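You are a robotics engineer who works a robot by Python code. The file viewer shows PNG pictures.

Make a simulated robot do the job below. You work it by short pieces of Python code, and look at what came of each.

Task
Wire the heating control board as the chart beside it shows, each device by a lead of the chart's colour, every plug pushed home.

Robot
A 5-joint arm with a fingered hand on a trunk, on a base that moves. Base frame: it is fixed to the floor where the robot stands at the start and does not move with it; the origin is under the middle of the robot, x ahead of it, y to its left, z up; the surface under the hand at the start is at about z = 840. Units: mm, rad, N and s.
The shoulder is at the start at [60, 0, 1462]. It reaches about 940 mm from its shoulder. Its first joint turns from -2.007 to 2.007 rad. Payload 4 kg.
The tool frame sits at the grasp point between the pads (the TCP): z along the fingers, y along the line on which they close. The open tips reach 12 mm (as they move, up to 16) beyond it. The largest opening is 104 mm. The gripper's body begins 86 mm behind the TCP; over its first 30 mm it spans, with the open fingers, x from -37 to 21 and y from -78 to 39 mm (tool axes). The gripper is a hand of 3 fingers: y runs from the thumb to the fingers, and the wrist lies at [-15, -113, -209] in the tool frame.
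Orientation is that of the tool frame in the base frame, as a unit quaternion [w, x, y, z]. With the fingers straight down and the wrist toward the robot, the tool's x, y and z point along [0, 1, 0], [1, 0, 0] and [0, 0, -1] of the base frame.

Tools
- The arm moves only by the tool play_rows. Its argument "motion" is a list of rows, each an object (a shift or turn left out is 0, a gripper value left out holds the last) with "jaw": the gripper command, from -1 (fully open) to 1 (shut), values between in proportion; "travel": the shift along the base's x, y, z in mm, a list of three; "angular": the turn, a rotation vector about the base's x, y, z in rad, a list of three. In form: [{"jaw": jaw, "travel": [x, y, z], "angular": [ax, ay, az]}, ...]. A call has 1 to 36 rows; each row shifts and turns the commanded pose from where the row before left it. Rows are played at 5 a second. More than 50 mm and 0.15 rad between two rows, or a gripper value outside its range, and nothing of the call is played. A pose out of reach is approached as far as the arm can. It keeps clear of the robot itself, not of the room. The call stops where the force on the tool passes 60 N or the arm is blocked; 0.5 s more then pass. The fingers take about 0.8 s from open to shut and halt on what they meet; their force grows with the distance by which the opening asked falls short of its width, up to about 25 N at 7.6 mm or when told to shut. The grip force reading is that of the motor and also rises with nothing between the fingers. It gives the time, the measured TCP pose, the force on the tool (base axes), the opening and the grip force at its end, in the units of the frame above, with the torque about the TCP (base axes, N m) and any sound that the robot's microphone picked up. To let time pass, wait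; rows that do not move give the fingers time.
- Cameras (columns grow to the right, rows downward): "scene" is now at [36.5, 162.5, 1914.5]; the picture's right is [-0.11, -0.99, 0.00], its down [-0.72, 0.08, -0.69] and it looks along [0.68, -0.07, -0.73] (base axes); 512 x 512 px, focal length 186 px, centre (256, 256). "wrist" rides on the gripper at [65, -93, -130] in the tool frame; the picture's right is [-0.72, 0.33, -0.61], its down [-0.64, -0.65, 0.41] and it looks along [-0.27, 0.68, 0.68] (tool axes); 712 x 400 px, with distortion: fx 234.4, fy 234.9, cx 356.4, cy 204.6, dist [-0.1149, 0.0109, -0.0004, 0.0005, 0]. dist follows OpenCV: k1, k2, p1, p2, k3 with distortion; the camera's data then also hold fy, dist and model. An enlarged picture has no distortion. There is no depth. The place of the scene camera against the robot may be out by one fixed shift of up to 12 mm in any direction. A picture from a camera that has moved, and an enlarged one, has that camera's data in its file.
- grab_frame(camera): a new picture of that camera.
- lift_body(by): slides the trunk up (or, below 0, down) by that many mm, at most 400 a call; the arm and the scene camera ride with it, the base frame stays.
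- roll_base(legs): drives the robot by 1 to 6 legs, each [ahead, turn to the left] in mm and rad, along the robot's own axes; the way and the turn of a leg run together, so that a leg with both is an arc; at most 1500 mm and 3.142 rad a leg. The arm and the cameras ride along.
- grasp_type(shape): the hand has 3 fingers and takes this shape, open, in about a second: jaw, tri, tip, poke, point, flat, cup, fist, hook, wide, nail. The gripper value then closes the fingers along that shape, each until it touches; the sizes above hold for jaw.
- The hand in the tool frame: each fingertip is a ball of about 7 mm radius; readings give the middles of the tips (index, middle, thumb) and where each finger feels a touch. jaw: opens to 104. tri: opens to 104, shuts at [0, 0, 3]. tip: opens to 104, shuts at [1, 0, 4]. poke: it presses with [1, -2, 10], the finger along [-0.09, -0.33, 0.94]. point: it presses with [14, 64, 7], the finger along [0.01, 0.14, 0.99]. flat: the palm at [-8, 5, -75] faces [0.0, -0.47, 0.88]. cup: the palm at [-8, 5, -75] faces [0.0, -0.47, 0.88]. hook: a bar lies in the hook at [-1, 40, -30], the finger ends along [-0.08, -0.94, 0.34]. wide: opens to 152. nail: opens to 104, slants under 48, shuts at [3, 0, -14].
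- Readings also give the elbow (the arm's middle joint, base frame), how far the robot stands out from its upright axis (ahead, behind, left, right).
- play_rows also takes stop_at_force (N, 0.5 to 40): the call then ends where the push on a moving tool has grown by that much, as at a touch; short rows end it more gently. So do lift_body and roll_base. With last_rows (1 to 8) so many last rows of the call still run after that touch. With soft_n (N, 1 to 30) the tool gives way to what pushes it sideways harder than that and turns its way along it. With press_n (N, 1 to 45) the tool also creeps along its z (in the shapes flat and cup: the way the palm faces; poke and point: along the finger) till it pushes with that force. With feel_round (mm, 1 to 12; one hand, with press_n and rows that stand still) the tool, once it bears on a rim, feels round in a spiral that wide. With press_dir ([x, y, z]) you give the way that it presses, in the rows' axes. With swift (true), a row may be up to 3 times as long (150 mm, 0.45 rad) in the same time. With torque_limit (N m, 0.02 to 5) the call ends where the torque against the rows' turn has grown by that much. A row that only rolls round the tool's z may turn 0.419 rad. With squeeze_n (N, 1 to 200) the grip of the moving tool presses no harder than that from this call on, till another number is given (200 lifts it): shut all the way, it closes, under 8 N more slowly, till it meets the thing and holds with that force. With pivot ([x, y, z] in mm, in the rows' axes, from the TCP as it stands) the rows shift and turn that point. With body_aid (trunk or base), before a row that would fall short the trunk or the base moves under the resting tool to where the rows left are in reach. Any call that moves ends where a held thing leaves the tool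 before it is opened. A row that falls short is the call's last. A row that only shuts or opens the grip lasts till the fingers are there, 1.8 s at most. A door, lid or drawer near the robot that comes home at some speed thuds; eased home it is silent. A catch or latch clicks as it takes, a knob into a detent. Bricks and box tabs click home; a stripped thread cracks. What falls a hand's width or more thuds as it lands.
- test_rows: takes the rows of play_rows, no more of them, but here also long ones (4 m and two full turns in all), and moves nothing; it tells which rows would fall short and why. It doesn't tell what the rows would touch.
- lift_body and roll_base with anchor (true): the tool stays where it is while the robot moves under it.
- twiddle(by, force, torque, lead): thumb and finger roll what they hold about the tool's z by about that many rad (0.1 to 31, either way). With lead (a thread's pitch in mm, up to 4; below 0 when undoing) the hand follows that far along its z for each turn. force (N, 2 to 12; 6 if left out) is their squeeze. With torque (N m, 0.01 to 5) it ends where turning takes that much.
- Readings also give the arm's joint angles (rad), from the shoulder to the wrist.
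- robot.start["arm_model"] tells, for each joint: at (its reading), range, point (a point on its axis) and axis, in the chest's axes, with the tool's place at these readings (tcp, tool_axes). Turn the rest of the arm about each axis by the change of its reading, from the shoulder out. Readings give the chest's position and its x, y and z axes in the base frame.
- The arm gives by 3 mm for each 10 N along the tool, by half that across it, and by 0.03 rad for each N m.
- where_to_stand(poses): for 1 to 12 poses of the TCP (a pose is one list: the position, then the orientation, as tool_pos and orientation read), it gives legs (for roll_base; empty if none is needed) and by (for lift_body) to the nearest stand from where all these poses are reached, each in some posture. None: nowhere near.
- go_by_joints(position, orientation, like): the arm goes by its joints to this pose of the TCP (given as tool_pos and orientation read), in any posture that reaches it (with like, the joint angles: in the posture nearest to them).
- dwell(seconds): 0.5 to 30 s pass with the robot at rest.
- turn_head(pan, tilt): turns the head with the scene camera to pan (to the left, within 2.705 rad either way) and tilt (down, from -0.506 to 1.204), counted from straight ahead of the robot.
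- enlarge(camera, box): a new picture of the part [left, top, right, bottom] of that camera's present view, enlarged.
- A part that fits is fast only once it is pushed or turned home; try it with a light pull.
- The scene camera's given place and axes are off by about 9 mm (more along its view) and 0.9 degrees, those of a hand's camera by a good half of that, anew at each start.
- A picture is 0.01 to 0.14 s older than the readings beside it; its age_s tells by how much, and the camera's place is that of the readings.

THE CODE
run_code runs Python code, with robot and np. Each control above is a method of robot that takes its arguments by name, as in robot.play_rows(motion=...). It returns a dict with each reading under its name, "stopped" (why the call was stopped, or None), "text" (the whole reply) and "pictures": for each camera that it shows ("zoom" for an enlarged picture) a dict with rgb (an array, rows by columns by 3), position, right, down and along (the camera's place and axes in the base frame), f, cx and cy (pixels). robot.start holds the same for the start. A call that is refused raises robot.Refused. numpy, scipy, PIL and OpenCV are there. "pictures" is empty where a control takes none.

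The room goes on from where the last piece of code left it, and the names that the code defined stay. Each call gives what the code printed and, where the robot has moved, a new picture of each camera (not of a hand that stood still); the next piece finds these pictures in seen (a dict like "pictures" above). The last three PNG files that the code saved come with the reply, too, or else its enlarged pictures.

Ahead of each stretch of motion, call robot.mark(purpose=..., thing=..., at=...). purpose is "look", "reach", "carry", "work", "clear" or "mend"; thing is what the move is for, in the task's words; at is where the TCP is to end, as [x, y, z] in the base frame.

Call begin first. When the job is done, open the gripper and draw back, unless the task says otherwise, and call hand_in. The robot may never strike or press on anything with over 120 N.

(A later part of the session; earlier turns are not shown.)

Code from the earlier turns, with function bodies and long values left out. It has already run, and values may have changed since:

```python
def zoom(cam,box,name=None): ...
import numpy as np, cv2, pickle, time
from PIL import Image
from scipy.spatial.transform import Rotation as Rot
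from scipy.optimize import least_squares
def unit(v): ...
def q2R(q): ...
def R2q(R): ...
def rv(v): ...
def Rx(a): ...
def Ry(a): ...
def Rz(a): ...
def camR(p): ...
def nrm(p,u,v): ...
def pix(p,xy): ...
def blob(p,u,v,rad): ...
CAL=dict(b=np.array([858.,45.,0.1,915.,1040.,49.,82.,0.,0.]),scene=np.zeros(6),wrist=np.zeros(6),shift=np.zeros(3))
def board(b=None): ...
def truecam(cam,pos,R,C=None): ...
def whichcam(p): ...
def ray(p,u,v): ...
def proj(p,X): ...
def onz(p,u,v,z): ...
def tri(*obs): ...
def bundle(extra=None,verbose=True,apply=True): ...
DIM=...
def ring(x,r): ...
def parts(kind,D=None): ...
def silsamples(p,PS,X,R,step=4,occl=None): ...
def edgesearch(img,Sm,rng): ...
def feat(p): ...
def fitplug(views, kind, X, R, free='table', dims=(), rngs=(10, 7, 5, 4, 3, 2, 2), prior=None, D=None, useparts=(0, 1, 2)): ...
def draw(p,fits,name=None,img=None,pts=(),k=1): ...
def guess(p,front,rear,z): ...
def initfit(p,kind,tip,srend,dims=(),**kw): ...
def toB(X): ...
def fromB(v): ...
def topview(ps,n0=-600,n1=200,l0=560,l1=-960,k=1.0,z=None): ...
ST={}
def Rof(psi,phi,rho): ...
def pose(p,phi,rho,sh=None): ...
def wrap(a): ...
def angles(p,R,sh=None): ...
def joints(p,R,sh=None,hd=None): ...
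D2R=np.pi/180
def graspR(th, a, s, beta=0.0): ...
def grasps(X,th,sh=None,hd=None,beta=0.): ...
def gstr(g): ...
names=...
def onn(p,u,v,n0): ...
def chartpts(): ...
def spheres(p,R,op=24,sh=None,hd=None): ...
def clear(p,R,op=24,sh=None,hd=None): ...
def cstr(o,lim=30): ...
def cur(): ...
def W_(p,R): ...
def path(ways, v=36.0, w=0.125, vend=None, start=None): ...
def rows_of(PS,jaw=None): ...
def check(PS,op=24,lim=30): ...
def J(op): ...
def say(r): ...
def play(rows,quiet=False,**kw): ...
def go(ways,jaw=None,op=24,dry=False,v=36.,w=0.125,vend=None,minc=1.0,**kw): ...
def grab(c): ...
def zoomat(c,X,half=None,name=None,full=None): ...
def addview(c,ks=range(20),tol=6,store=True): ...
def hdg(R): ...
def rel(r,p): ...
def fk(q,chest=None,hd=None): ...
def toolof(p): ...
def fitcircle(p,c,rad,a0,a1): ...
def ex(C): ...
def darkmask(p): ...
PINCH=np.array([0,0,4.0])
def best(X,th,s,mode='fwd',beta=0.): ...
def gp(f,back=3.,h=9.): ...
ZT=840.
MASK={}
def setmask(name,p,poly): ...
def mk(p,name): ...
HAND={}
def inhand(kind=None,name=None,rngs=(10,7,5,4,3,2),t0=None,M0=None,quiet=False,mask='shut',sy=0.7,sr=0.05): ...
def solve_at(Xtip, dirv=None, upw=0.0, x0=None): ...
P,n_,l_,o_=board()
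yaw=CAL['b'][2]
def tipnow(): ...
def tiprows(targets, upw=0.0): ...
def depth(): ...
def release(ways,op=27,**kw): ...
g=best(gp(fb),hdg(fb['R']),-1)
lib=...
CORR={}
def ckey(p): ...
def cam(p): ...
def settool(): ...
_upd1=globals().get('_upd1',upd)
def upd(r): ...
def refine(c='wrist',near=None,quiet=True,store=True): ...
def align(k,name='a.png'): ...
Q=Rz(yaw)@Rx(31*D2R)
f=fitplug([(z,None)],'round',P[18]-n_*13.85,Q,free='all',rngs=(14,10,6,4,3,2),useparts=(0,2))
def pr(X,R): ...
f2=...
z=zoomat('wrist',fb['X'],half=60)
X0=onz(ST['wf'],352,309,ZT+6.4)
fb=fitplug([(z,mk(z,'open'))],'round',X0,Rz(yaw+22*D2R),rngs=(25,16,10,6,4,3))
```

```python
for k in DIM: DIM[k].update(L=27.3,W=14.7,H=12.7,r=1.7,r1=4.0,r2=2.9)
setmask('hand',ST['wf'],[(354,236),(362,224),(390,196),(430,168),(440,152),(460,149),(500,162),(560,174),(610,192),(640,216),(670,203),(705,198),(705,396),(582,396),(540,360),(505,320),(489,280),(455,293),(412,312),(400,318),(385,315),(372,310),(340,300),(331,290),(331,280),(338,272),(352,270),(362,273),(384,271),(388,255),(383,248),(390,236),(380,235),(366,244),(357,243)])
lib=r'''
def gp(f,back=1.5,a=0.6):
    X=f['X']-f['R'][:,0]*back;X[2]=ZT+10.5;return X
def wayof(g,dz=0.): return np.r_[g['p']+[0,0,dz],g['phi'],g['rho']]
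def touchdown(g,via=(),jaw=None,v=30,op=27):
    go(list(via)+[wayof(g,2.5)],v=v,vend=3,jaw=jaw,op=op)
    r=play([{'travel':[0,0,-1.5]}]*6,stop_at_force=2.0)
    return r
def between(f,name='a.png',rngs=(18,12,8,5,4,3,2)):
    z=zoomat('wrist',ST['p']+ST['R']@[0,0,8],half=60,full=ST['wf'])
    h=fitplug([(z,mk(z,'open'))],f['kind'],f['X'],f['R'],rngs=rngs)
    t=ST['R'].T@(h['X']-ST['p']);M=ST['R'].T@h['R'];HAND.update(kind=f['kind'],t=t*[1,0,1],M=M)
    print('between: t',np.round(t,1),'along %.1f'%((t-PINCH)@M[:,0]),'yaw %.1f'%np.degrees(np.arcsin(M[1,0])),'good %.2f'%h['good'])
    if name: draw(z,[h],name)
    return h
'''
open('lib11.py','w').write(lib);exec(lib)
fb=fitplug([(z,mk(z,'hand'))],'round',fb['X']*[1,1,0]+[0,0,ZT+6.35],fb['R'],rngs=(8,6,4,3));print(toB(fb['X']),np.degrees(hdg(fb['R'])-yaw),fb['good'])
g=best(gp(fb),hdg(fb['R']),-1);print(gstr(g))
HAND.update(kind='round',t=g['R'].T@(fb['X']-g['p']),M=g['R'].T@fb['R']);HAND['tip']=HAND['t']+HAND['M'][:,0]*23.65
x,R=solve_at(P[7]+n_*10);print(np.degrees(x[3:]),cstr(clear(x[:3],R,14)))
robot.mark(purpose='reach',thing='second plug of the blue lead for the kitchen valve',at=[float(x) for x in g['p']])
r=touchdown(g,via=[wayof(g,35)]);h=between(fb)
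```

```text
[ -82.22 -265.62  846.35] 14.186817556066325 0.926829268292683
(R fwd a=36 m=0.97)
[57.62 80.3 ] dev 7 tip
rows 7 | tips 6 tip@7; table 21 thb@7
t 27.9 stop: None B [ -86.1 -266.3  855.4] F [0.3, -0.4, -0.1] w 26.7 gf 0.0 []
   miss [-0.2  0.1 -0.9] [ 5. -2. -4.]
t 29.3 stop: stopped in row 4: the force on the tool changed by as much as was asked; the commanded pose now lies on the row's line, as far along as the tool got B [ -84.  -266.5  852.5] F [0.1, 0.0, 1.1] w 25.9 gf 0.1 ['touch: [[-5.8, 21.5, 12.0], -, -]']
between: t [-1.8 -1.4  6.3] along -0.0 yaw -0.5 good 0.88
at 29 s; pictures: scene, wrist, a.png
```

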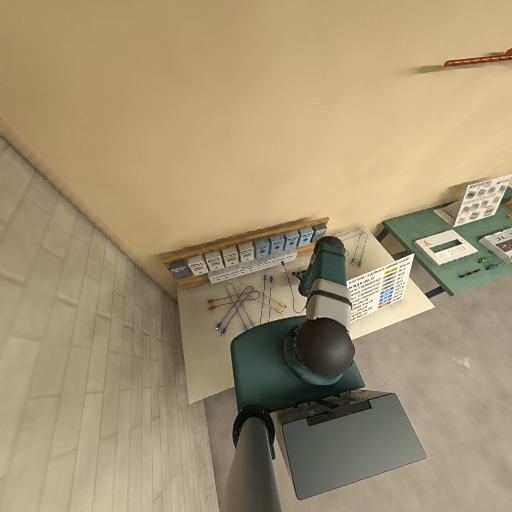

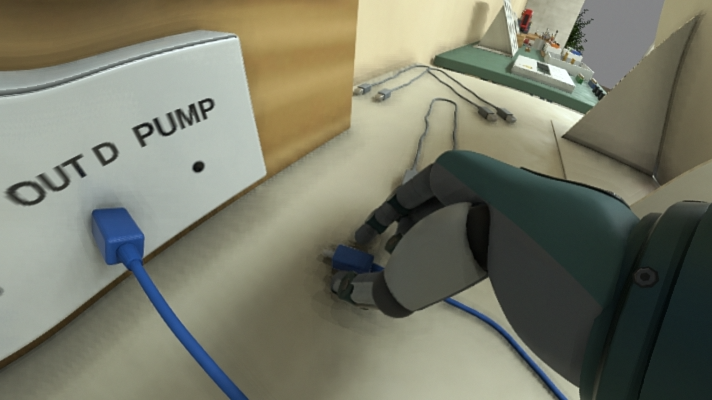

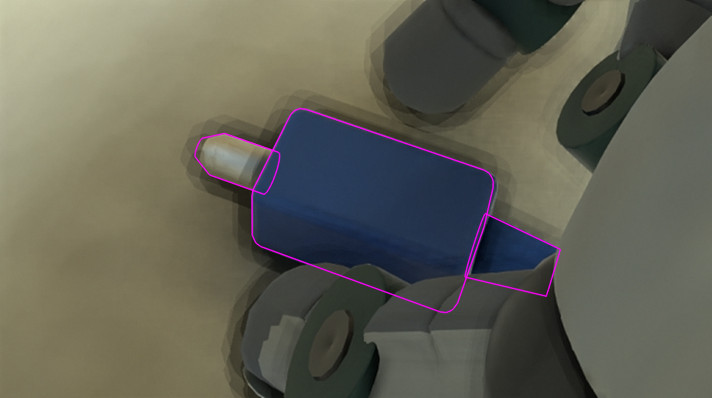

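```python
lib=r'''
def grip(name=None):
    r=play([{'jaw':1.0}]);inhand(name=name);return r
def carry(k,via=(),gap=7.,upw=0.,lift=45,v=34):
    P,n,l,o=board();x,R=solve_at(P[k]-n*gap,upw=upw);xm=x.copy();xm[:3]-=n*28
    W=([cur()+[0,0,lift,0,0]] if lift else [])+list(via)+[xm,x]
    return go(W,op=14,v=v,vend=3)
def push(k,e,extra=5.5,F=13):
    P,n,l,o=board();gap=-(e@n);lat=-(e-n*(e@n));T=gap+DIM[HAND['kind']]['Lt']+extra
    d0=max(gap-3.0,0.3);ds=np.linspace(d0,T,int(np.ceil((T-d0)/2.2))+1)
    r=play(tiprows([lat+n*d for d in ds]),stop_at_force=F);return r
def pull(F=2.6):
    P,n,l,o=board();f=-np.array(ST['r']['contact_force'])@n;d=(max(f,0)+F)*0.6
    return play(tiprows([-n*d/2,-n*d])+[{},{}])
'''
open('lib12.py','w').write(lib);exec(lib)
grip()
robot.mark(purpose='carry',thing='blue plug to the kitchen valve',at=[float(x) for x in P[7]-n_*20])
r=carry(7);e=align(7)
```

```text
t 30.0 stop: None B [ -85.1 -266.2  852.1] F [0.2, -1.0, 0.7] w 6.0 gf 10.3 ['mean force: [0.28, 0.3, 0.62]', 'touch: [[-0.2, 7.2, 5.8], -, [0.4, -9.9, 5.0]]']
inhand t [-0.1 -1.8  6.2] tip [18.7 -2.1 20.4] lean 37.0 yaw -0.6 roll -1.2 good 0.82 n 74
rows 11 | dev 24 tip@11; tips 17 tip@1
t 32.7 stop: None B [ -35.1 -213.9 1049.2] F [0.5, -0.3, 0.5] w 6.7 gf 24.8 ['touch: [[0.8, 5.9, 3.9], -, [0.0, -9.9, 3.4]]']
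   miss [-0.3 -0.  -0.3] [-1. -2.  1.]
wrist refined by [6, 7, 8, 9, 16, 17] [-0.1  0.2  0.6] [0.3 1.1 0.8] res 0.07
inhand t [ 0.6 -2.7  3.9] tip [19.7 -3.8 17.7] lean 35.9 yaw -2.8 roll -2.1 good 0.76 n 74
tip-socket n,l,z [-8.13  0.42  2.99] | axis yaw 1.5 pitch 2.0 roll 23.3
at 33 s; pictures: scene, wrist, a.png
```

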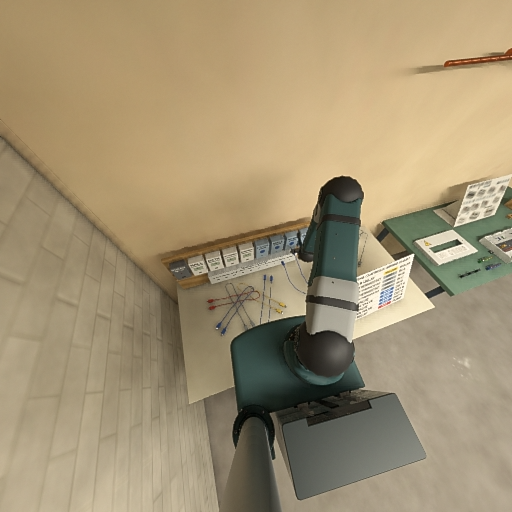

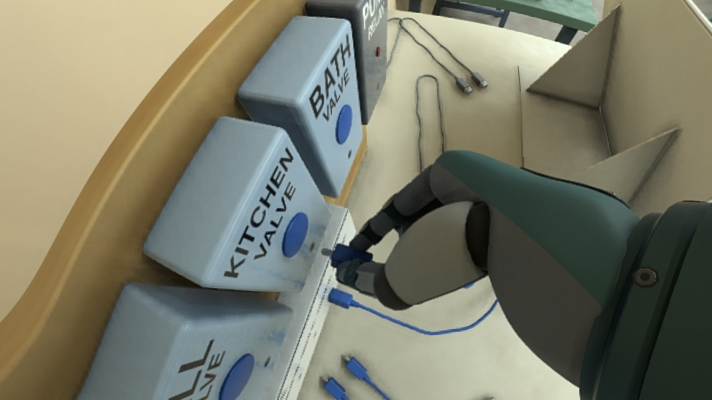

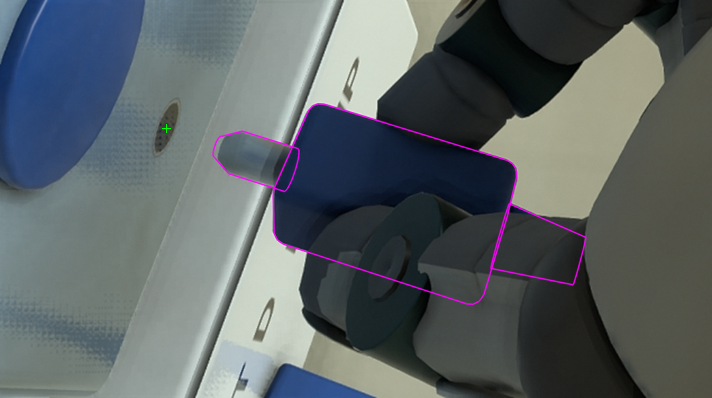

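```python
src=open('lib7.py').read().replace("HAND={}","").replace("(t[1]-0.0)/sy","(t[1]+M[1,0]*((tm-t)@M[:,0])+M[1,2]*((tm-t)@M[:,2])-tm[1]-0.2)/sy").replace("sy=0.7,sr=0.05","sy=0.03,sr=0.02").replace("    def prior(X,Q):","    ft=np.array(ST['r']['fingertips']);tm=(ft[0]+ft[2])/2\n    def prior(X,Q):")
open('lib7.py','w').write(src);exec(src)
print(ST['r']['fingertips'])
e=align(7)
```

```text
[[1.2, 10.3, 3.8], [-8.4, -2.7, -58.4], [-0.1, -13.7, 2.9]]
wrist refined by [6, 7, 8, 9, 16, 17] [-0.1  0.2  0.5] [-0.1  1.1  1.1] res 0.11
inhand t [-0.  -1.5  5.5] tip [19.1 -2.8 19.3] lean 35.7 yaw -3.1 roll 0.1 good 0.77 n 75
tip-socket n,l,z [-7.66  0.19  1.13] | axis yaw 1.7 pitch 2.4 roll 25.5
at 34 s; pictures: a.png
```

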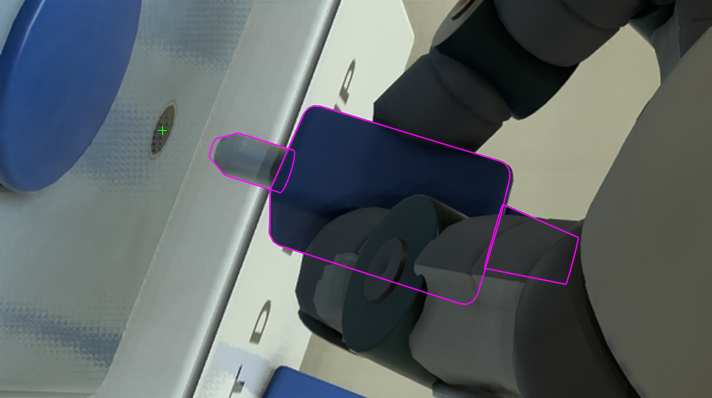

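```python
lib=r'''
def tiprows(targets,upw=0.,dirv=None):
    Q=ST['R']@HAND['M'];t0=tipnow();c=cur();PS=[];x=c
    for i,d in enumerate([np.zeros(3)]+list(targets)):
        x,R=solve_at(t0+d,Q[:,0] if (dirv is None or i==0) else dirv,x0=x);PS.append((x[:3],R))
    return rows_of(PS)
def push(k,e,extra=5.5,F=13,fix=True):
    P,n,l,o=board();gap=-(e@n);lat=-(e-n*(e@n));T=gap+DIM[HAND['kind']]['Lt']+extra
    d0=max(gap-4.0,0.3);ds=np.linspace(d0,T,int(np.ceil((T-d0)/2.2))+1)
    r=play(tiprows([lat+n*d for d in ds],dirv=n if fix else None),stop_at_force=F);return r
def seat(k,e,name='a.png',**kw):
    robot.mark(purpose='work',thing='push the plug home in '+names[k],at=[float(x) for x in board()[0][k]-board()[1]*18])
    r=push(k,e,**kw)
    if 'snap' in r['text'] or 'click' in r['text']: pull()
    return align(k,name)
'''
open('lib13.py','w').write(lib);exec(lib)
names=['BOILER RELAY','HALL THERMOSTAT','BATH THERMOSTAT','KITCHEN THERMOSTAT','LOUNGE THERMOSTAT','LOUNGE VALVE','HALL VALVE','KITCHEN VALVE','BATH VALVE','PUMP RELAY','BOILER','IN A','IN B','IN C','IN D','OUT A','OUT B','OUT C','OUT D','PUMP']
e=seat(7,e)
```

```text
t 36.1 stop: None B [ -16.3 -213.6 1048.4] F [-10.1, -1.8, 0.3] w 6.7 gf 24.9 ['touch: [[0.2, 7.0, 4.0], -, [-0.1, -7.9, 2.6]]', 'heard: snap']
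t 37.1 stop: None B [ -18.4 -213.8 1048.7] F [0.5, 1.8, -0.2] w 6.3 gf 25.5 ['mean force: [0.7, 1.08, -0.24]', 'touch: [[0.6, 6.1, 4.5], -, [2.4, -8.7, 3.3]]']
wrist no sockets
inhand t [ 0.2 -1.3  6.1] tip [19.2 -2.1 20. ] lean 36.3 yaw -2.0 roll 2.6 good 0.88 n 76
tip-socket n,l,z [ 8.92 -0.72 -0.72] | axis yaw -0.5 pitch -1.3 roll 31.0
at 37 s; pictures: scene, wrist, a.png
```

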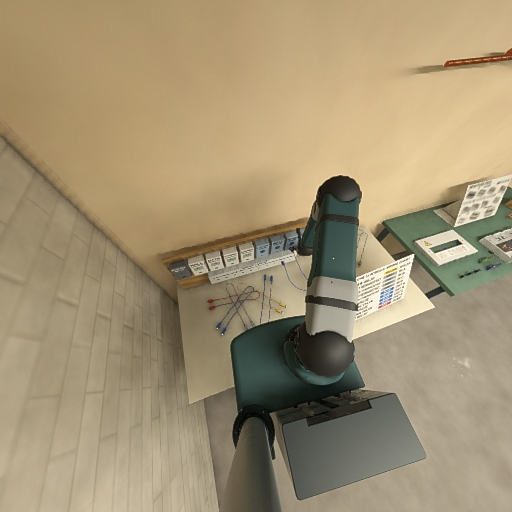

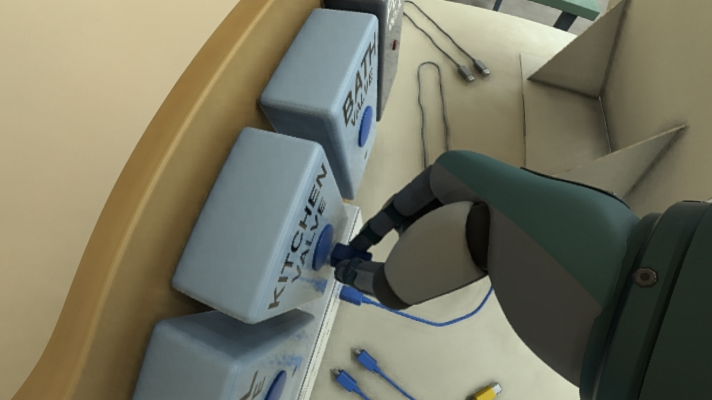

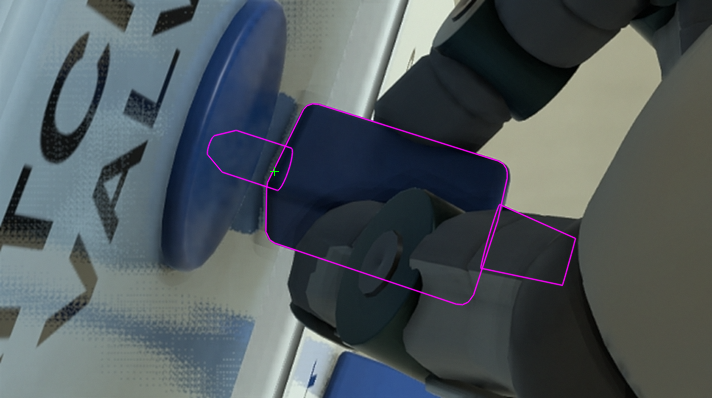

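```python
lib=r'''
def pull(F=2.6):
    P,n,l,o=board();f=-np.array(ST['r']['contact_force'])@n;d=(max(f,0)+F)*0.72
    return play(tiprows([-n*d/2,-n*d])+[{},{}])
def sfit(kind,nl,th,name=None,half=None,rngs=(25,18,12,8,6,5,4)):
    X=fromB([nl[0],nl[1],ZT+6.35]);z=zoomat('scene',X,half=half)
    f=fitplug([(z,None)],kind,X,Rz(th*D2R+CAL['b'][2]),rngs=rngs);f['z']=z
    print(kind,np.round(toB(f['X'])[:2],1),'heading %.1f good %.2f'%(np.degrees(wrap(hdg(f['R'])-CAL['b'][2])),f['good']));return f
def show(fs,name,half=70,k=3):
    ims=[]
    for f in fs:
        z=f['z'];im=draw(z,[f],k=k);u=(proj(z,f['X'])*k).astype(int);h=int(half*k*z['f']/1100/1.5);im=np.pad(im,((h,h),(h,h),(0,0)))
        ims.append(cv2.resize(im[u[1]:u[1]+2*h,u[0]:u[0]+2*h],(280,280)))
    Image.fromarray(np.hstack(ims)).save(name)
def top(name='b.png',l0=480,l1=-480,n0=-540,n1=60,k=1.0):
    full=grab('scene');C=fromB(np.array([[n,l,ZT] for n in (n0,n1) for l in (l0,l1)],float));u=proj(full,C);lo=np.clip(u.min(0),0,427);hi=np.clip(u.max(0),0,512)
    T=[zoom('scene',[float(min(x,427)),float(min(y,427)),float(min(x,427)+85),float(min(y,427)+85)]) for x in np.arange(lo[0],hi[0],82) for y in np.arange(lo[1],hi[1],82)]
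    im=topview(T,n0,n1,l0,l1,k);Image.fromarray(im).save(name);return im
'''
open('lib14.py','w').write(lib);exec(lib)
r=play(tiprows([-n_*2.6])+[{},{}])
refine('scene')
A=sfit('round',(-38,-53),-15);B=sfit('round',(-60,-90),-20);show([A,B],'a.png');top()
```

```text
t 37.8 stop: None B [ -19.8 -212.5 1048.1] F [4.9, 3.0, -0.4] w 6.3 gf 25.3 ['mean force: [3.96, 2.84, 0.01]', 'touch: [[0.7, 5.7, 4.3], -, [1.7, -9.0, 3.5]]']
scene refined by [0, 1, 2, 3, 4, 5, 6, 10, 11, 12, 13, 14, 15, 16, 17, 19] [-0.   0.1  0. ] [-0.2 -0.  -0. ] res 0.12
round [-38.5 -52.2] heading -22.1 good 0.91
round [-58.4 -88.4] heading -23.7 good 0.93
at 38 s; pictures: scene, wrist, a.png, b.png
```

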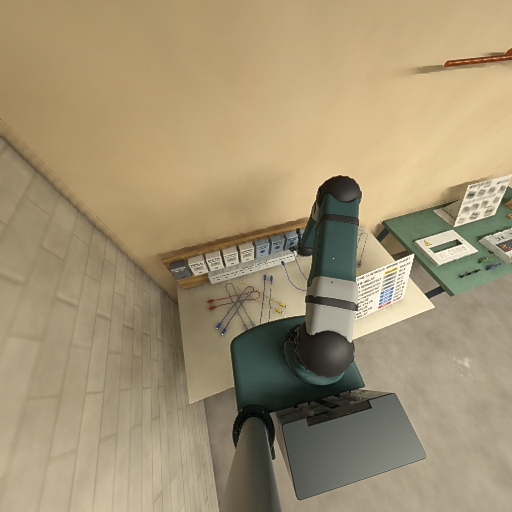

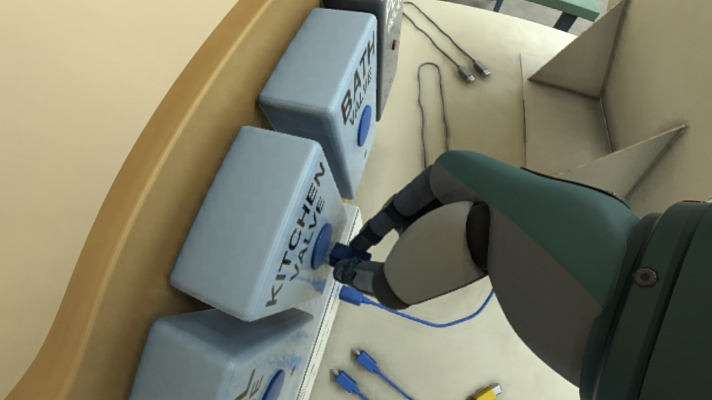

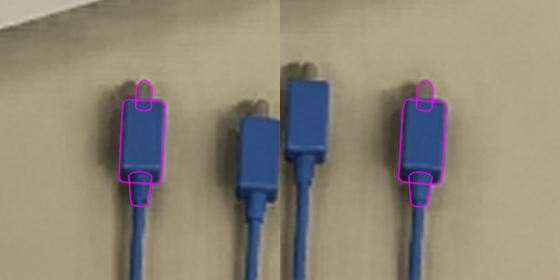

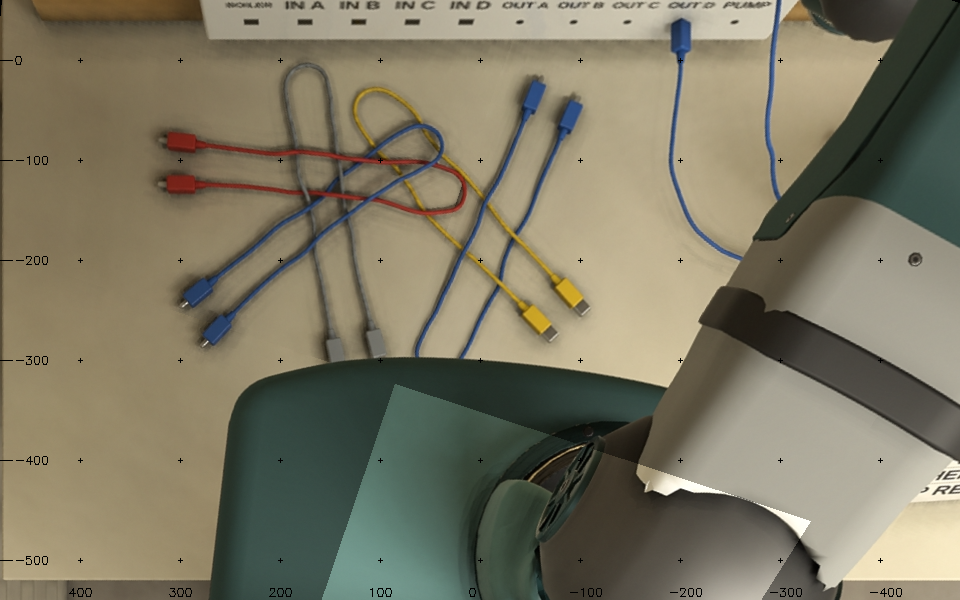

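```python
lib=r'''
def leanfix(X,a,s,mode='fwd',beta=0.):
    # the plug heading that a pinch with this lean would suit at X
    d=X-ST['sh'];h0=np.arctan2(d[1],d[0])+(0 if mode=='fwd' else np.pi)-s*np.arctan2(0.602,0.7987*np.sin(a))
    def er(th):
        R=graspR(th[0],a,s,beta);return [angles(X-R@PINCH,R)[3]]
    th=least_squares(er,[h0]).x[0];R=graspR(th,a,s,beta);p=X-R@PINCH;q,m,el,D=joints(p,R);psi,phi,rho,_=angles(p,R)
    return dict(s=s,a=a,p=p,R=R,phi=phi,rho=rho,q=q,m=m,D=D,th=th)
'''
open('lib15.py','w').write(lib);exec(lib)
for a in (45,50,55):
    g=leanfix(gp(A,0),a*D2R,1);print(a,np.degrees(wrap(g['th']-hdg(A['R']))),gstr(g),cstr(clear(g['p'],g['R'],34)),np.degrees([g['phi'],g['rho']]))
print(np.degrees(cur()[3:]))
g=leanfix(gp(A,0),51*D2R,1)
c=cur();back=c.copy();back[:3]+=-ST['R'][:,2]*28
mid=np.r_[fromB([-95,-130,1070]),0.8,0.3]
pre=wayof(g,55);pre[:3]-=n_*25
PS=path([back,mid,pre]);check(PS,34)
print([np.round(toB(p)) for p,R in PS])
```

```text
45 -30.113222070983444 (L fwd a=45 m=0.84) wc 19 idx; tips 3 tip; table 13 idx [ 34.39 -58.97]
50 -27.539293896017107 (L fwd a=50 m=0.76) wc 24 idx; tips 3 tip; table 12 idx [ 30.89 -63.22]
55 -25.376201403598078 (L fwd a=55 m=0.68) wc 27 idx; tips 3 tip; table 10 idx [ 27.27 -67.16]
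[60.17 82.91]
rows 27 | dev 16 tip@1; joint 28 [ 0.24  1.02  2.29 -0.98  0.1 ]@14
[array([ -19., -213., 1049.]), array([ -27., -219., 1061.]), array([ -47., -218., 1070.]), array([ -59., -208., 1070.]), array([ -67., -198., 1070.]), array([ -74., -189., 1070.]), array([ -79., -180., 1070.]), array([ -84., -171., 1070.]), array([ -88., -162., 1070.]), array([ -91., -154., 1070.]), array([ -93., -146., 1070.]), array([ -95., -138., 1070.]), array([ -95., -131., 1070.]), array([ -94., -124., 1069.]), array([ -93., -117., 1065.]), array([ -93., -111., 1060.]), array([ -92., -104., 1052.]), array([ -90.,  -98., 1042.]), array([ -89.,  -92., 1030.]), array([ -87.,  -86., 1017.]), array([ -85.,  -80., 1003.]), array([-83., -74., 987.]), array([-80., -68., 971.]), array([-76., -63., 953.]), array([-73., -58., 937.]), array([-70., -54., 924.]), array([-67., -52., 915.]), array([-66., -50., 908.])]
at 38 s; pictures: none, as the robot has not moved
```

```python
robot.mark(purpose='reach',thing='first plug of the blue lead for the hall valve',at=[float(x) for x in g['p']])
m1=np.r_[fromB([-62,-205,1088]),c[3],c[4]-0.25]
mid=np.r_[fromB([-95,-115,1050]),0.75,0.0]
pre=wayof(g,40);pre[:3]-=n_*12
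r=release([m1,mid,pre],op=33,w=0.142,v=40)
refine(near=A['X'])
z=zoomat('wrist',A['X'],half=80);h=fitplug([(z,mk(z,'hand'))],'round',A['X'],A['R'],rngs=(14,10,6,4,3));print(toB(h['X']),np.degrees(hdg(h['R'])-yaw),h['good']);draw(z,[h],'a.png')
top()
```

```text
rows 24 | dev 18 tip@1; wc 26 tip@24
t 45.4 stop: None B [-53.7 -50.2 892. ] F [0.2, -0.1, -0.3] w 34.2 gf 0.1 []
   miss [-1.6 -1.4 -0.3]
wrist refined by [3, 6, 12, 13, 17] [-0.3  0.2 -0.4] [-1.7 -1.1  0.1] res 0.11
[-35.7  -52.81 846.35] -23.018825843675433 0.573170731707317
at 45 s; pictures: scene, wrist, a.png, b.png
```

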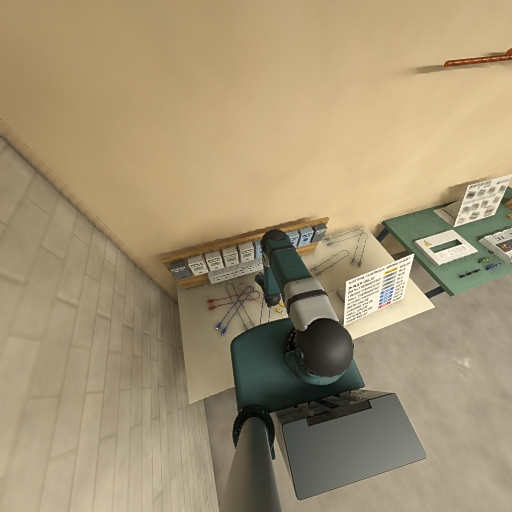

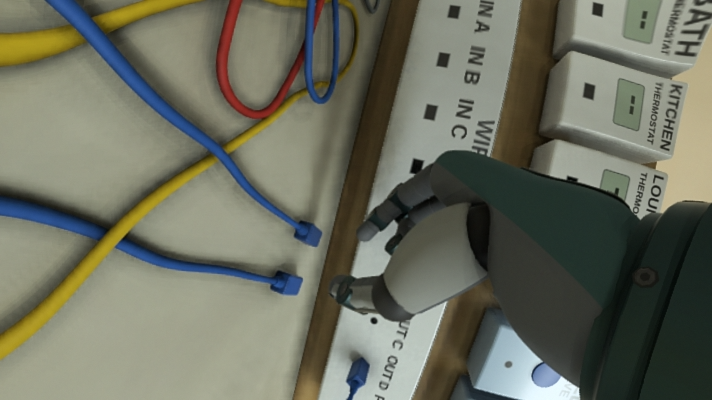

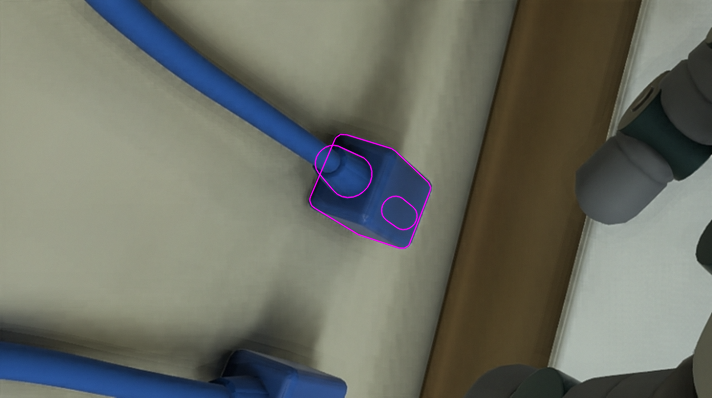

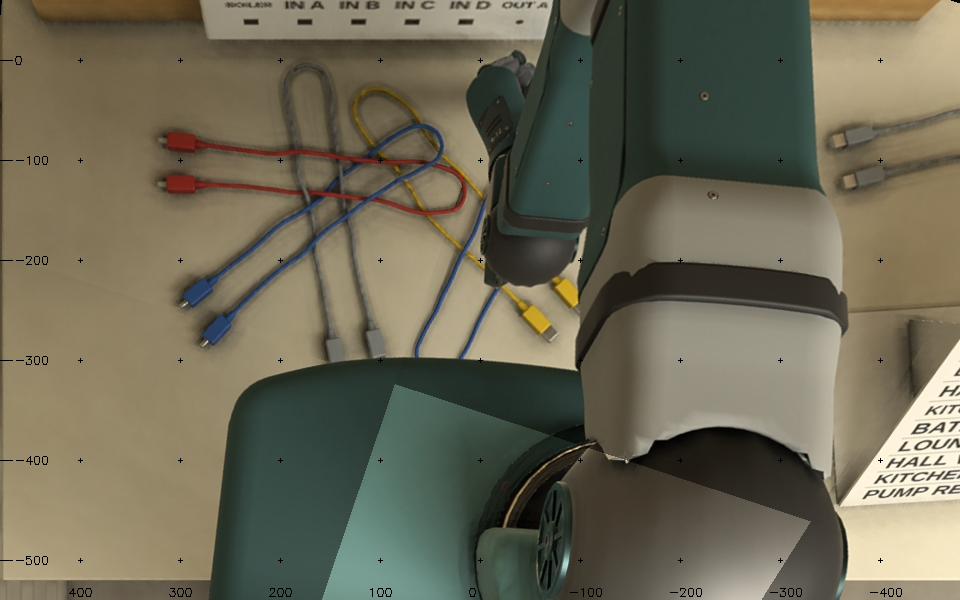

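```python
r=touchdown(g,op=33);refine(near=A['X']);h=between(A)
```

```text
rows 4 | wc 22 idx@3; tips 5 tip@4; table 14 idx@4
t 46.5 stop: None B [-40.4 -50.9 856.2] F [-0.1, 0.1, 0.3] w 34.2 gf 0.0 []
   miss [ 0.5 -0.6  0.7] [ 3. -1. -1.]
t 48.3 stop: stopped in row 6: the force on the tool changed by as much as was asked; the commanded pose now lies on the row's line, as far along as the tool got B [-40.2 -49.1 849.3] F [-0.8, 0.4, 1.2] w 34.3 gf 0.1 ['touch: [-, -, [3.1, -27.5, 12.1]]']
wrist refined by [3, 12, 13, 17] [-1.1 -0.4 -0.9] [-0.8 -0.9 -0.9] res 0.08
between: t [-1.4  2.9  8.4] along 5.1 yaw 25.0 good 0.80
at 48 s; pictures: scene, wrist, a.png
```

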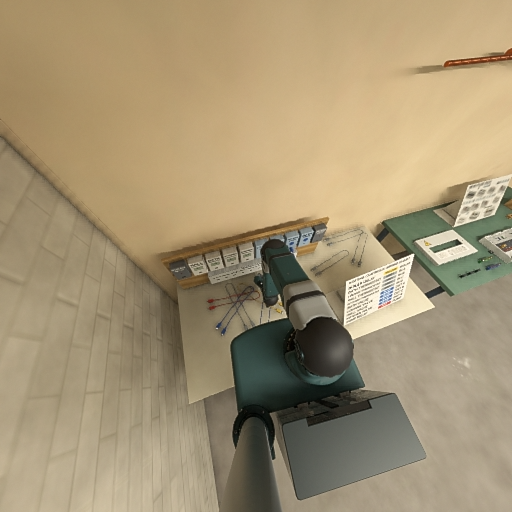

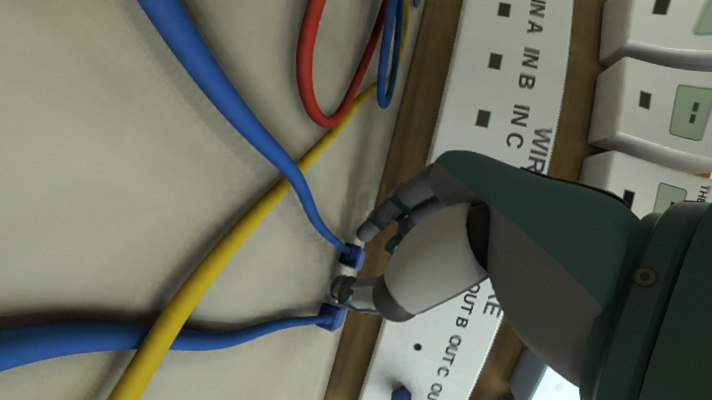

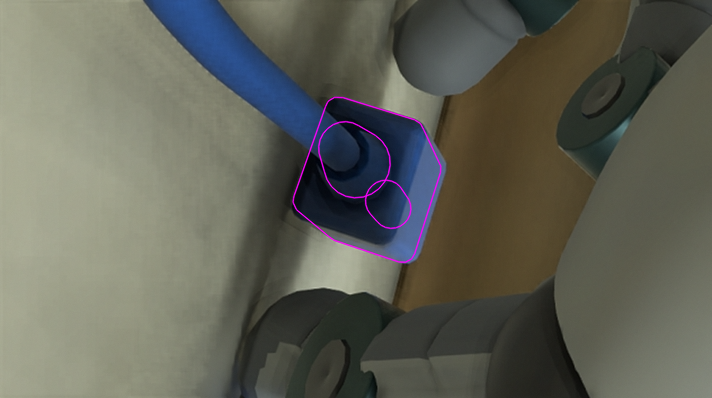

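```python
r=play([{'jaw':1.0},{},{}]);print(r['fingertips'])
z=zoomat('wrist',ST['p']+ST['R']@[0,0,8],half=60,name='a.png')
zoomat('scene',A['X'],half=25,name='b.png')
```

```text
t 49.4 stop: None B [-39.7 -48.  850.2] F [0.7, 0.7, 2.3] w 8.5 gf 17.5 ['mean force: [0.06, 0.17, 1.91]', 'touch: [[1.5, 11.6, 9.7], -, [2.0, -11.3, 3.3]]']
[[0.6, 12.9, 4.5], [-9.4, -4.3, -46.9], [0.5, -15.6, 2.9]]
at 49 s; pictures: scene, wrist, a.png, b.png
```

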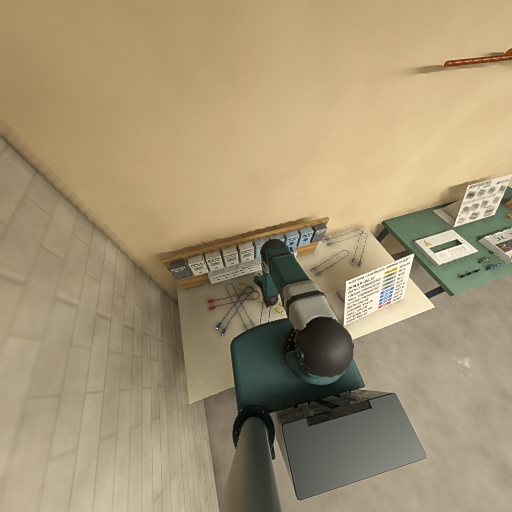

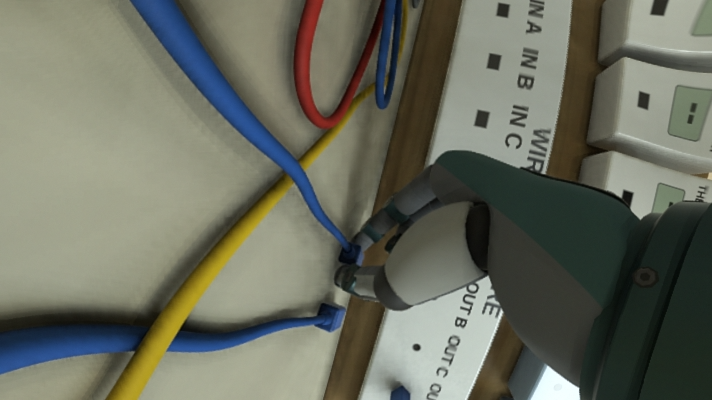

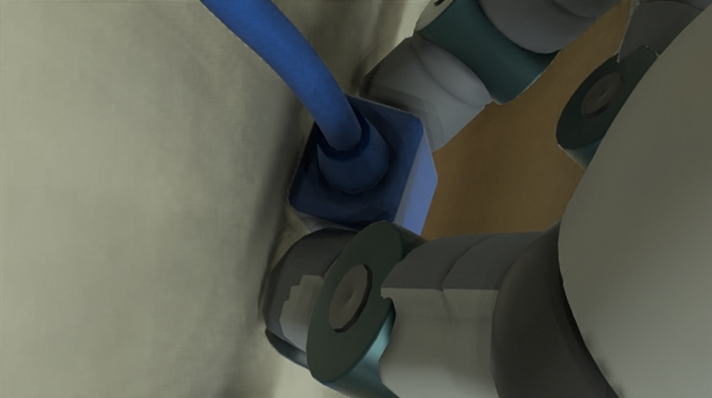

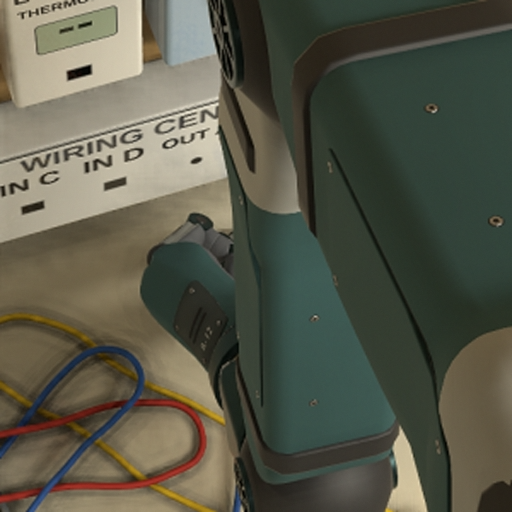

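```python
HAND.update(kind='round',t=ST['R'].T@(A['X']-ST['p']),M=ST['R'].T@A['R']);print(HAND['t'])
robot.mark(purpose='carry',thing='draw the blue lead out from under the yellow one',at=[float(x) for x in fromB([-340,270,1160])])
c=cur()
r=go([np.r_[fromB([-70,-35,920]),c[3],c[4]],np.r_[fromB([-200,110,1060]),0.8,c[4]],np.r_[fromB([-340,270,1160]),1.0,c[4]]],op=14,v=38)
print(r['fingertips'])
zoomat('wrist',ST['p']+ST['R']@[0,0,8],half=60,name='a.png');top();
```

```text
[ 1.84 -1.72  4.71]
rows 17 | wc 29 idx@1; tips 17 tip@1; table 25 idx@1; joint -16 [-1.    0.7   2.73 -0.91 -1.11]@14
Traceback (most recent call last):
  File "code49", line 5, in <module>
    r=go([np.r_[fromB([-70,-35,920]),c[3],c[4]],np.r_[fromB([-200,110,1060]),0.8,c[4]],np.r_[fromB([-340,270,1160]),1.0,c[4]]],op=14,v=38)
RuntimeError: clearance {'joint': (np.float64(-16.303810134501127), '[-1.    0.7   2.73 -0.91 -1.11]@14')}
at 49 s; pictures: none, as the robot has not moved
```

```python
lib=r'''
_clear0=globals().get('_clear0',clear)
def clear(p,R,op=24,sh=None,hd=None):
    out=_clear0(p,R,op,sh,hd);sh_=ST['sh'] if sh is None else sh;hd_=ST['hd'] if hd is None else hd
    C,rr,nm,q,m=spheres(p,R,op,sh,hd);Q=(C-sh_)@Rz(hd_)+[60,0,0];ok=np.array([x!='upper' for x in nm])
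    for k,(lo,hi) in {'trunk':([-160,-110,-300],[145,210,-115]),'mast':([-160,-130,-1500],[-55,130,1405-sh_[2]]),'head':([-110,100,-120],[60,225,500])}.items():
        d=np.linalg.norm(np.maximum(np.maximum(np.array(lo)-Q,Q-np.array(hi)),0),axis=1)-rr
        if k!='head': d=np.where(ok,d,999)
        i=np.argmin(d);out[k]=(d[i],nm[i])
    return out
'''
open('lib16.py','w').write(lib);exec(lib)
robot.mark(purpose='carry',thing='draw the blue lead out from under the yellow one',at=[float(x) for x in fromB([-290,370,1130])])
r=go([np.r_[fromB([-70,-35,920]),c[3],c[4]],np.r_[fromB([-170,160,1040]),0.85,c[4]],np.r_[fromB([-290,370,1130]),1.15,c[4]]],op=14,v=38)
print(r['fingertips'])
zoomat('wrist',ST['p']+ST['R']@[0,0,8],half=60,name='a.png');top();
```

```text
rows 18 | wc 29 idx@1; tips 16 tip@1; table 25 idx@1; joint 14 [-0.81  0.92  2.43 -0.81 -1.11]@12; trunk 25 cam@15; head -16 upper@18
Traceback (most recent call last):
  File "code50", line 15, in <module>
    r=go([np.r_[fromB([-70,-35,920]),c[3],c[4]],np.r_[fromB([-170,160,1040]),0.85,c[4]],np.r_[fromB([-290,370,1130]),1.15,c[4]]],op=14,v=38)
RuntimeError: clearance {'head': (np.float64(-15.945430834730189), 'upper@18')}
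at 49 s; pictures: none, as the robot has not moved
```

```python
src=open('lib16.py').read().replace("'head':([-110,100,-120],[60,225,500])","'head':([-110,100,370],[60,225,520]),'post':([-110,125,-120],[-15,205,400])").replace("if k!='head'","if k not in('head','post')")
open('lib16.py','w').write(src);exec(src)
r=go([np.r_[fromB([-70,-35,920]),c[3],c[4]],np.r_[fromB([-160,160,1030]),0.85,c[4]],np.r_[fromB([-290,380,1130]),1.15,c[4]]],op=14,v=38)
print(r['fingertips'])
zoomat('wrist',ST['p']+ST['R']@[0,0,8],half=60,name='a.png');top();
```

```text
rows 19 | wc 29 idx@1; tips 15 tip@1; table 24 idx@1; joint 18 [-0.85  0.9   2.39 -0.73 -1.11]@13
t 53.8 stop: None B [-292.4  380.4 1129.6] F [-0.7, -0.3, 0.4] w 9.6 gf 11.3 ['touch: [[0.5, 4.4, 3.6], -, [2.4, -10.2, 2.3]]']
   miss [-1.7 -0.   0.1] [-5.  5.  3.]
[[1.0, 9.1, 2.5], [-9.9, -2.4, -59.7], [1.7, -11.9, 1.7]]
at 55 s; pictures: scene, wrist, a.png, b.png
```

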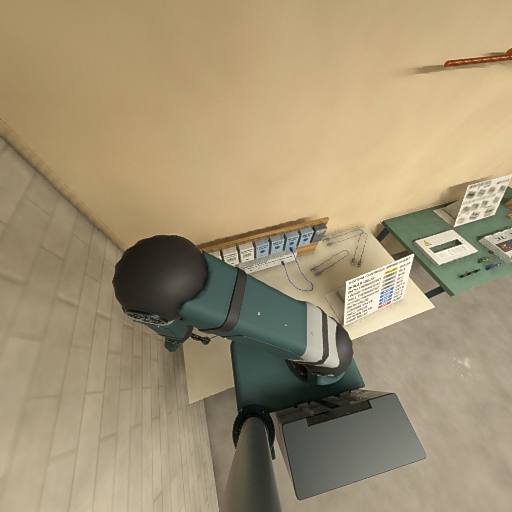

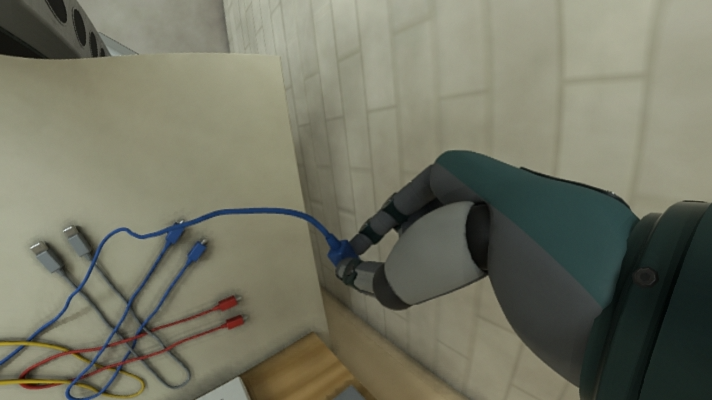

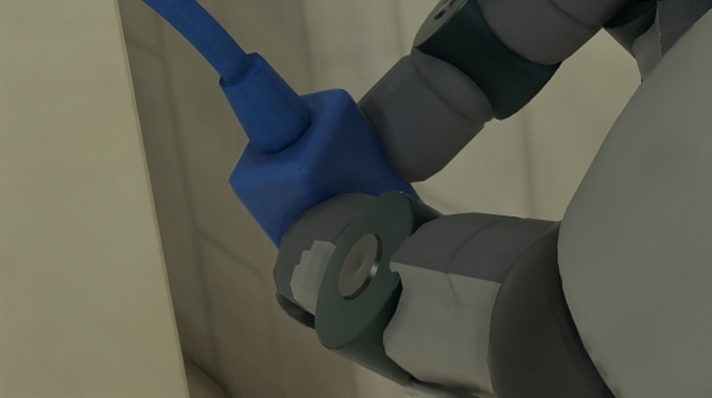

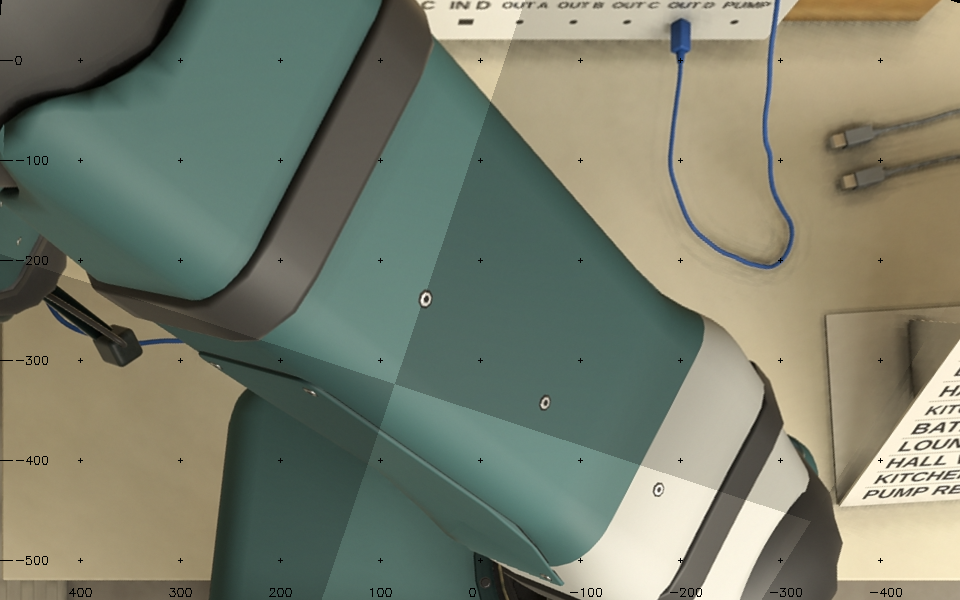

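```python
lib=r'''
def segcol(p,col):
    f=cv2.GaussianBlur(p['rgb'].astype(np.float32),(0,0),1.0);r,g,b=f[...,0],f[...,1],f[...,2]
    if col=='blue': return (b>1.45*r+4)&(b>1.15*g)
    if col=='red': return (r>1.7*g+5)&(r>1.7*b)
    if col=='yellow': return (r>1.9*b+10)&(g>1.7*b)&(g>0.72*r)
def search_inhand(col,kind,name='a.png',leans=range(-60,100,15),rolls=(0,90),s=None,mask='shut'):
    p,R=ST['p'],ST['R'];z=zoomat('wrist',p+R@[0,0,4],half=60,full=ST['wf']);m=cv2.resize(segcol(z,col).astype(np.float32),None,fx=.25,fy=.25,interpolation=cv2.INTER_AREA)
    oc=np.zeros(m.shape,np.uint8);cv2.fillPoly(oc,[(pix(z,MASK[mask])/4).astype(np.int32)],1);ft=np.array(ST['r']['fingertips']);tm=(ft[0]+ft[2])/2
    PS=parts(kind);PS=[PS[0][::3],PS[2]]
    def score(x):
        M=rv(x[3:6])@M0;t=tm+x[:3];im=np.zeros(m.shape,np.uint8)
        for q in PS: cv2.fillConvexPoly(im,cv2.convexHull((proj(z,p+(t+q@M.T)@R.T)/4*16).astype(np.int32)),255,cv2.LINE_AA,4)
        im=im/255.;v=oc==0
        return (np.abs(im-m)*v).sum()+8*((t-tm)@(M[:,1] if abs(M[1,1])>abs(M[1,2]) else M[:,2]))**2
    from scipy.optimize import minimize
    res=[]
    for a in leans:
        for ro in rolls:
            M0=graspR(0,a*D2R,s).T@Rx(ro*D2R)
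            o=minimize(score,np.zeros(6),method='Nelder-Mead',options=dict(maxfev=350,initial_simplex=np.r_[np.zeros((1,6)),np.diag([3,1,3,.2,.2,.2])]))
            res.append((o.fun,tm+o.x[:3],rv(o.x[3:])@M0))
    res.sort(key=lambda r:r[0]);print([round(r[0]) for r in res[:5]])
    _,t,M=res[0];f=fitplug([(z,mk(z,mask))],kind,p+R@t,R@M,free='all',rngs=(8,5,3,2),useparts=(0,2),prior=lambda X,Q:(R.T@(X-p)-t)/1.0)
    HAND.update(kind=kind,t=R.T@(f['X']-p),M=R.T@f['R']);print(HAND['t'],'\n',HAND['M'],f['good']);draw(z,[f],name);return f
'''
open('lib17.py','w').write(lib);exec(lib)
f=search_inhand('blue','round',s=1,leans=(-30,0,30))
zoom('wrist',[0,230,250,400],'b.png');zoom('wrist',[0,0,250,140],'c.png')
```

```text
[273, 280, 284, 290, 297]
[ 1.71 -3.45  8.12] 
 [[-0.96 -0.04 -0.29]
 [-0.08  0.99  0.14]
 [ 0.28  0.16 -0.95]] 0.8688524590163934
at 55 s; pictures: a.png, b.png, c.png
```

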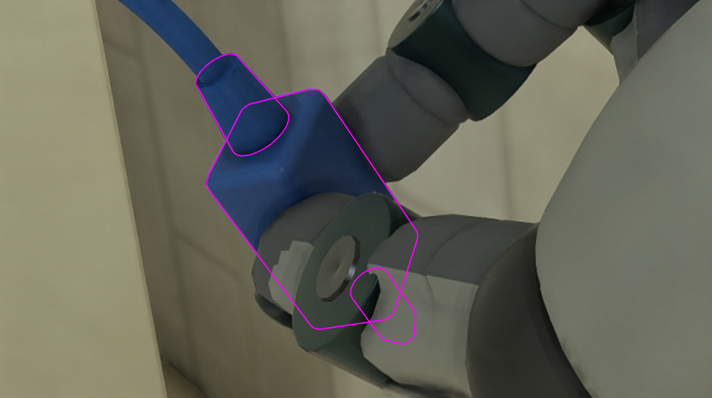

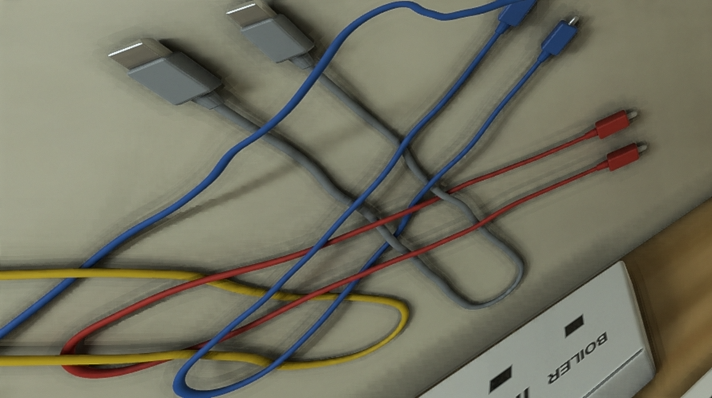

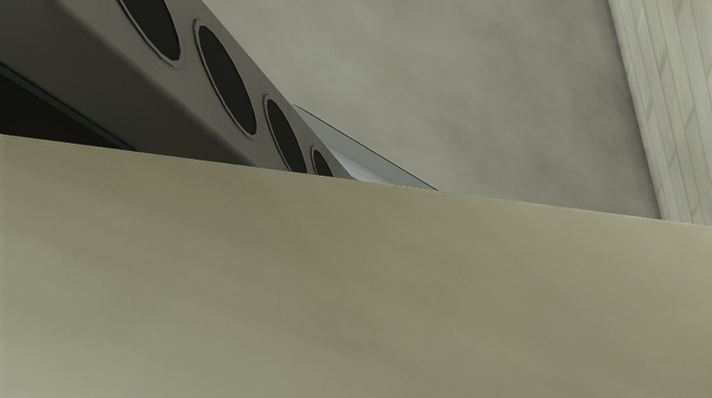

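```python
HAND['tip']=HAND['t']+HAND['M'][:,0]*23.65
def setdown_pose(Xc,th,pitch=0.,x0=None):
    d=np.array([np.cos(th)*np.cos(pitch),np.sin(th)*np.cos(pitch),np.sin(pitch)])
    return solve_at(Xc+d*23.65,d,x0=x0)
for th in (110,130,150,170):
  for pit in (0,-15):
    for x0 in ([0,0,0,1.2,-2.0],[0,0,0,2.0,-2.6],[0,0,0,2.0,2.6]):
        x,R=setdown_pose(fromB([-420,320,ZT+12]),th*D2R+yaw,pit*D2R,np.array(x0,float))
        print(th,pit,np.round(np.degrees(x[3:])),'incl %.0f'%np.degrees(np.arcsin(-R[2,1])),cstr(clear(x[:3],R,14),15))
```

```text
110 0 [  79. -133.] incl 44 tips -4 tip; table 2 idx; trunk 6 fore
110 0 [  79. -133.] incl 44 tips -4 tip; table 2 idx; trunk 6 fore
110 0 [  79. -133.] incl 44 tips -4 tip; table 2 idx; trunk 6 fore
110 -15 [  96. -132.] incl 33 tips -1 tip; table 9 idx
110 -15 [  96. -132.] incl 33 tips -1 tip; table 9 idx
110 -15 [  96. -132.] incl 33 tips -1 tip; table 9 idx
130 0 [  74. -155.] incl 51 tips -6 tip; table -2 idx; trunk -12 fore
130 0 [  74. -155.] incl 51 tips -6 tip; table -2 idx; trunk -12 fore
130 0 [  74. -155.] incl 51 tips -6 tip; table -2 idx; trunk -12 fore
130 -15 [  98. -153.] incl 30 tips -0 tip; table 11 idx
130 -15 [  98. -153.] incl 30 tips -0 tip; table 11 idx
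130 -15 [  98. -153.] incl 30 tips -0 tip; table 11 idx
150 0 [ 52. 179.] incl 75 tips -11 tip; table -25 idx; joint -13 [-1.45  1.88  1.89 -1.28  3.13]; trunk -41 fore
150 0 [ 52. 179.] incl 75 tips -11 tip; table -25 idx; joint -13 [-1.45  1.88  1.89 -1.28  3.13]; trunk -41 fore
150 0 [ 52. 179.] incl 75 tips -11 tip; table -25 idx; joint -13 [-1.45  1.88  1.89 -1.28  3.13]; trunk -41 fore
150 -15 [ 105. -173.] incl 22 tips 2 tip; joint -2 [-1.47  1.5   1.76  0.15 -3.02]
150 -15 [ 105. -173.] incl 22 tips 2 tip; joint -2 [-1.47  1.5   1.76  0.15 -3.02]
150 -15 [ 105. -173.] incl 22 tips 2 tip; joint -2 [-1.47  1.5   1.76  0.15 -3.02]
170 0 [172. 165.] incl -42 tips 1 tip; table 7 thb; joint -66 [-1.41  2.23  0.21  2.12  2.87]; trunk -28 fore
170 0 [172. 165.] incl -42 tips 1 tip; table 7 thb; joint -66 [-1.41  2.23  0.21  2.12  2.87]; trunk -28 fore
170 0 [172. 165.] incl -42 tips 1 tip; table 7 thb; joint -66 [-1.41  2.23  0.21  2.12  2.87]; trunk -28 fore
170 -15 [ 63. 153.] incl 59 tips -8 tip; table -10 idx; trunk -34 fore
170 -15 [152. 178.] incl -25 tips 4 tip; joint -10 [-1.45  2.01  0.58  1.64  3.1 ]
170 -15 [ 63. 153.] incl 59 tips -8 tip; table -10 idx; trunk -34 fore
at 55 s; pictures: none, as the robot has not moved
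```

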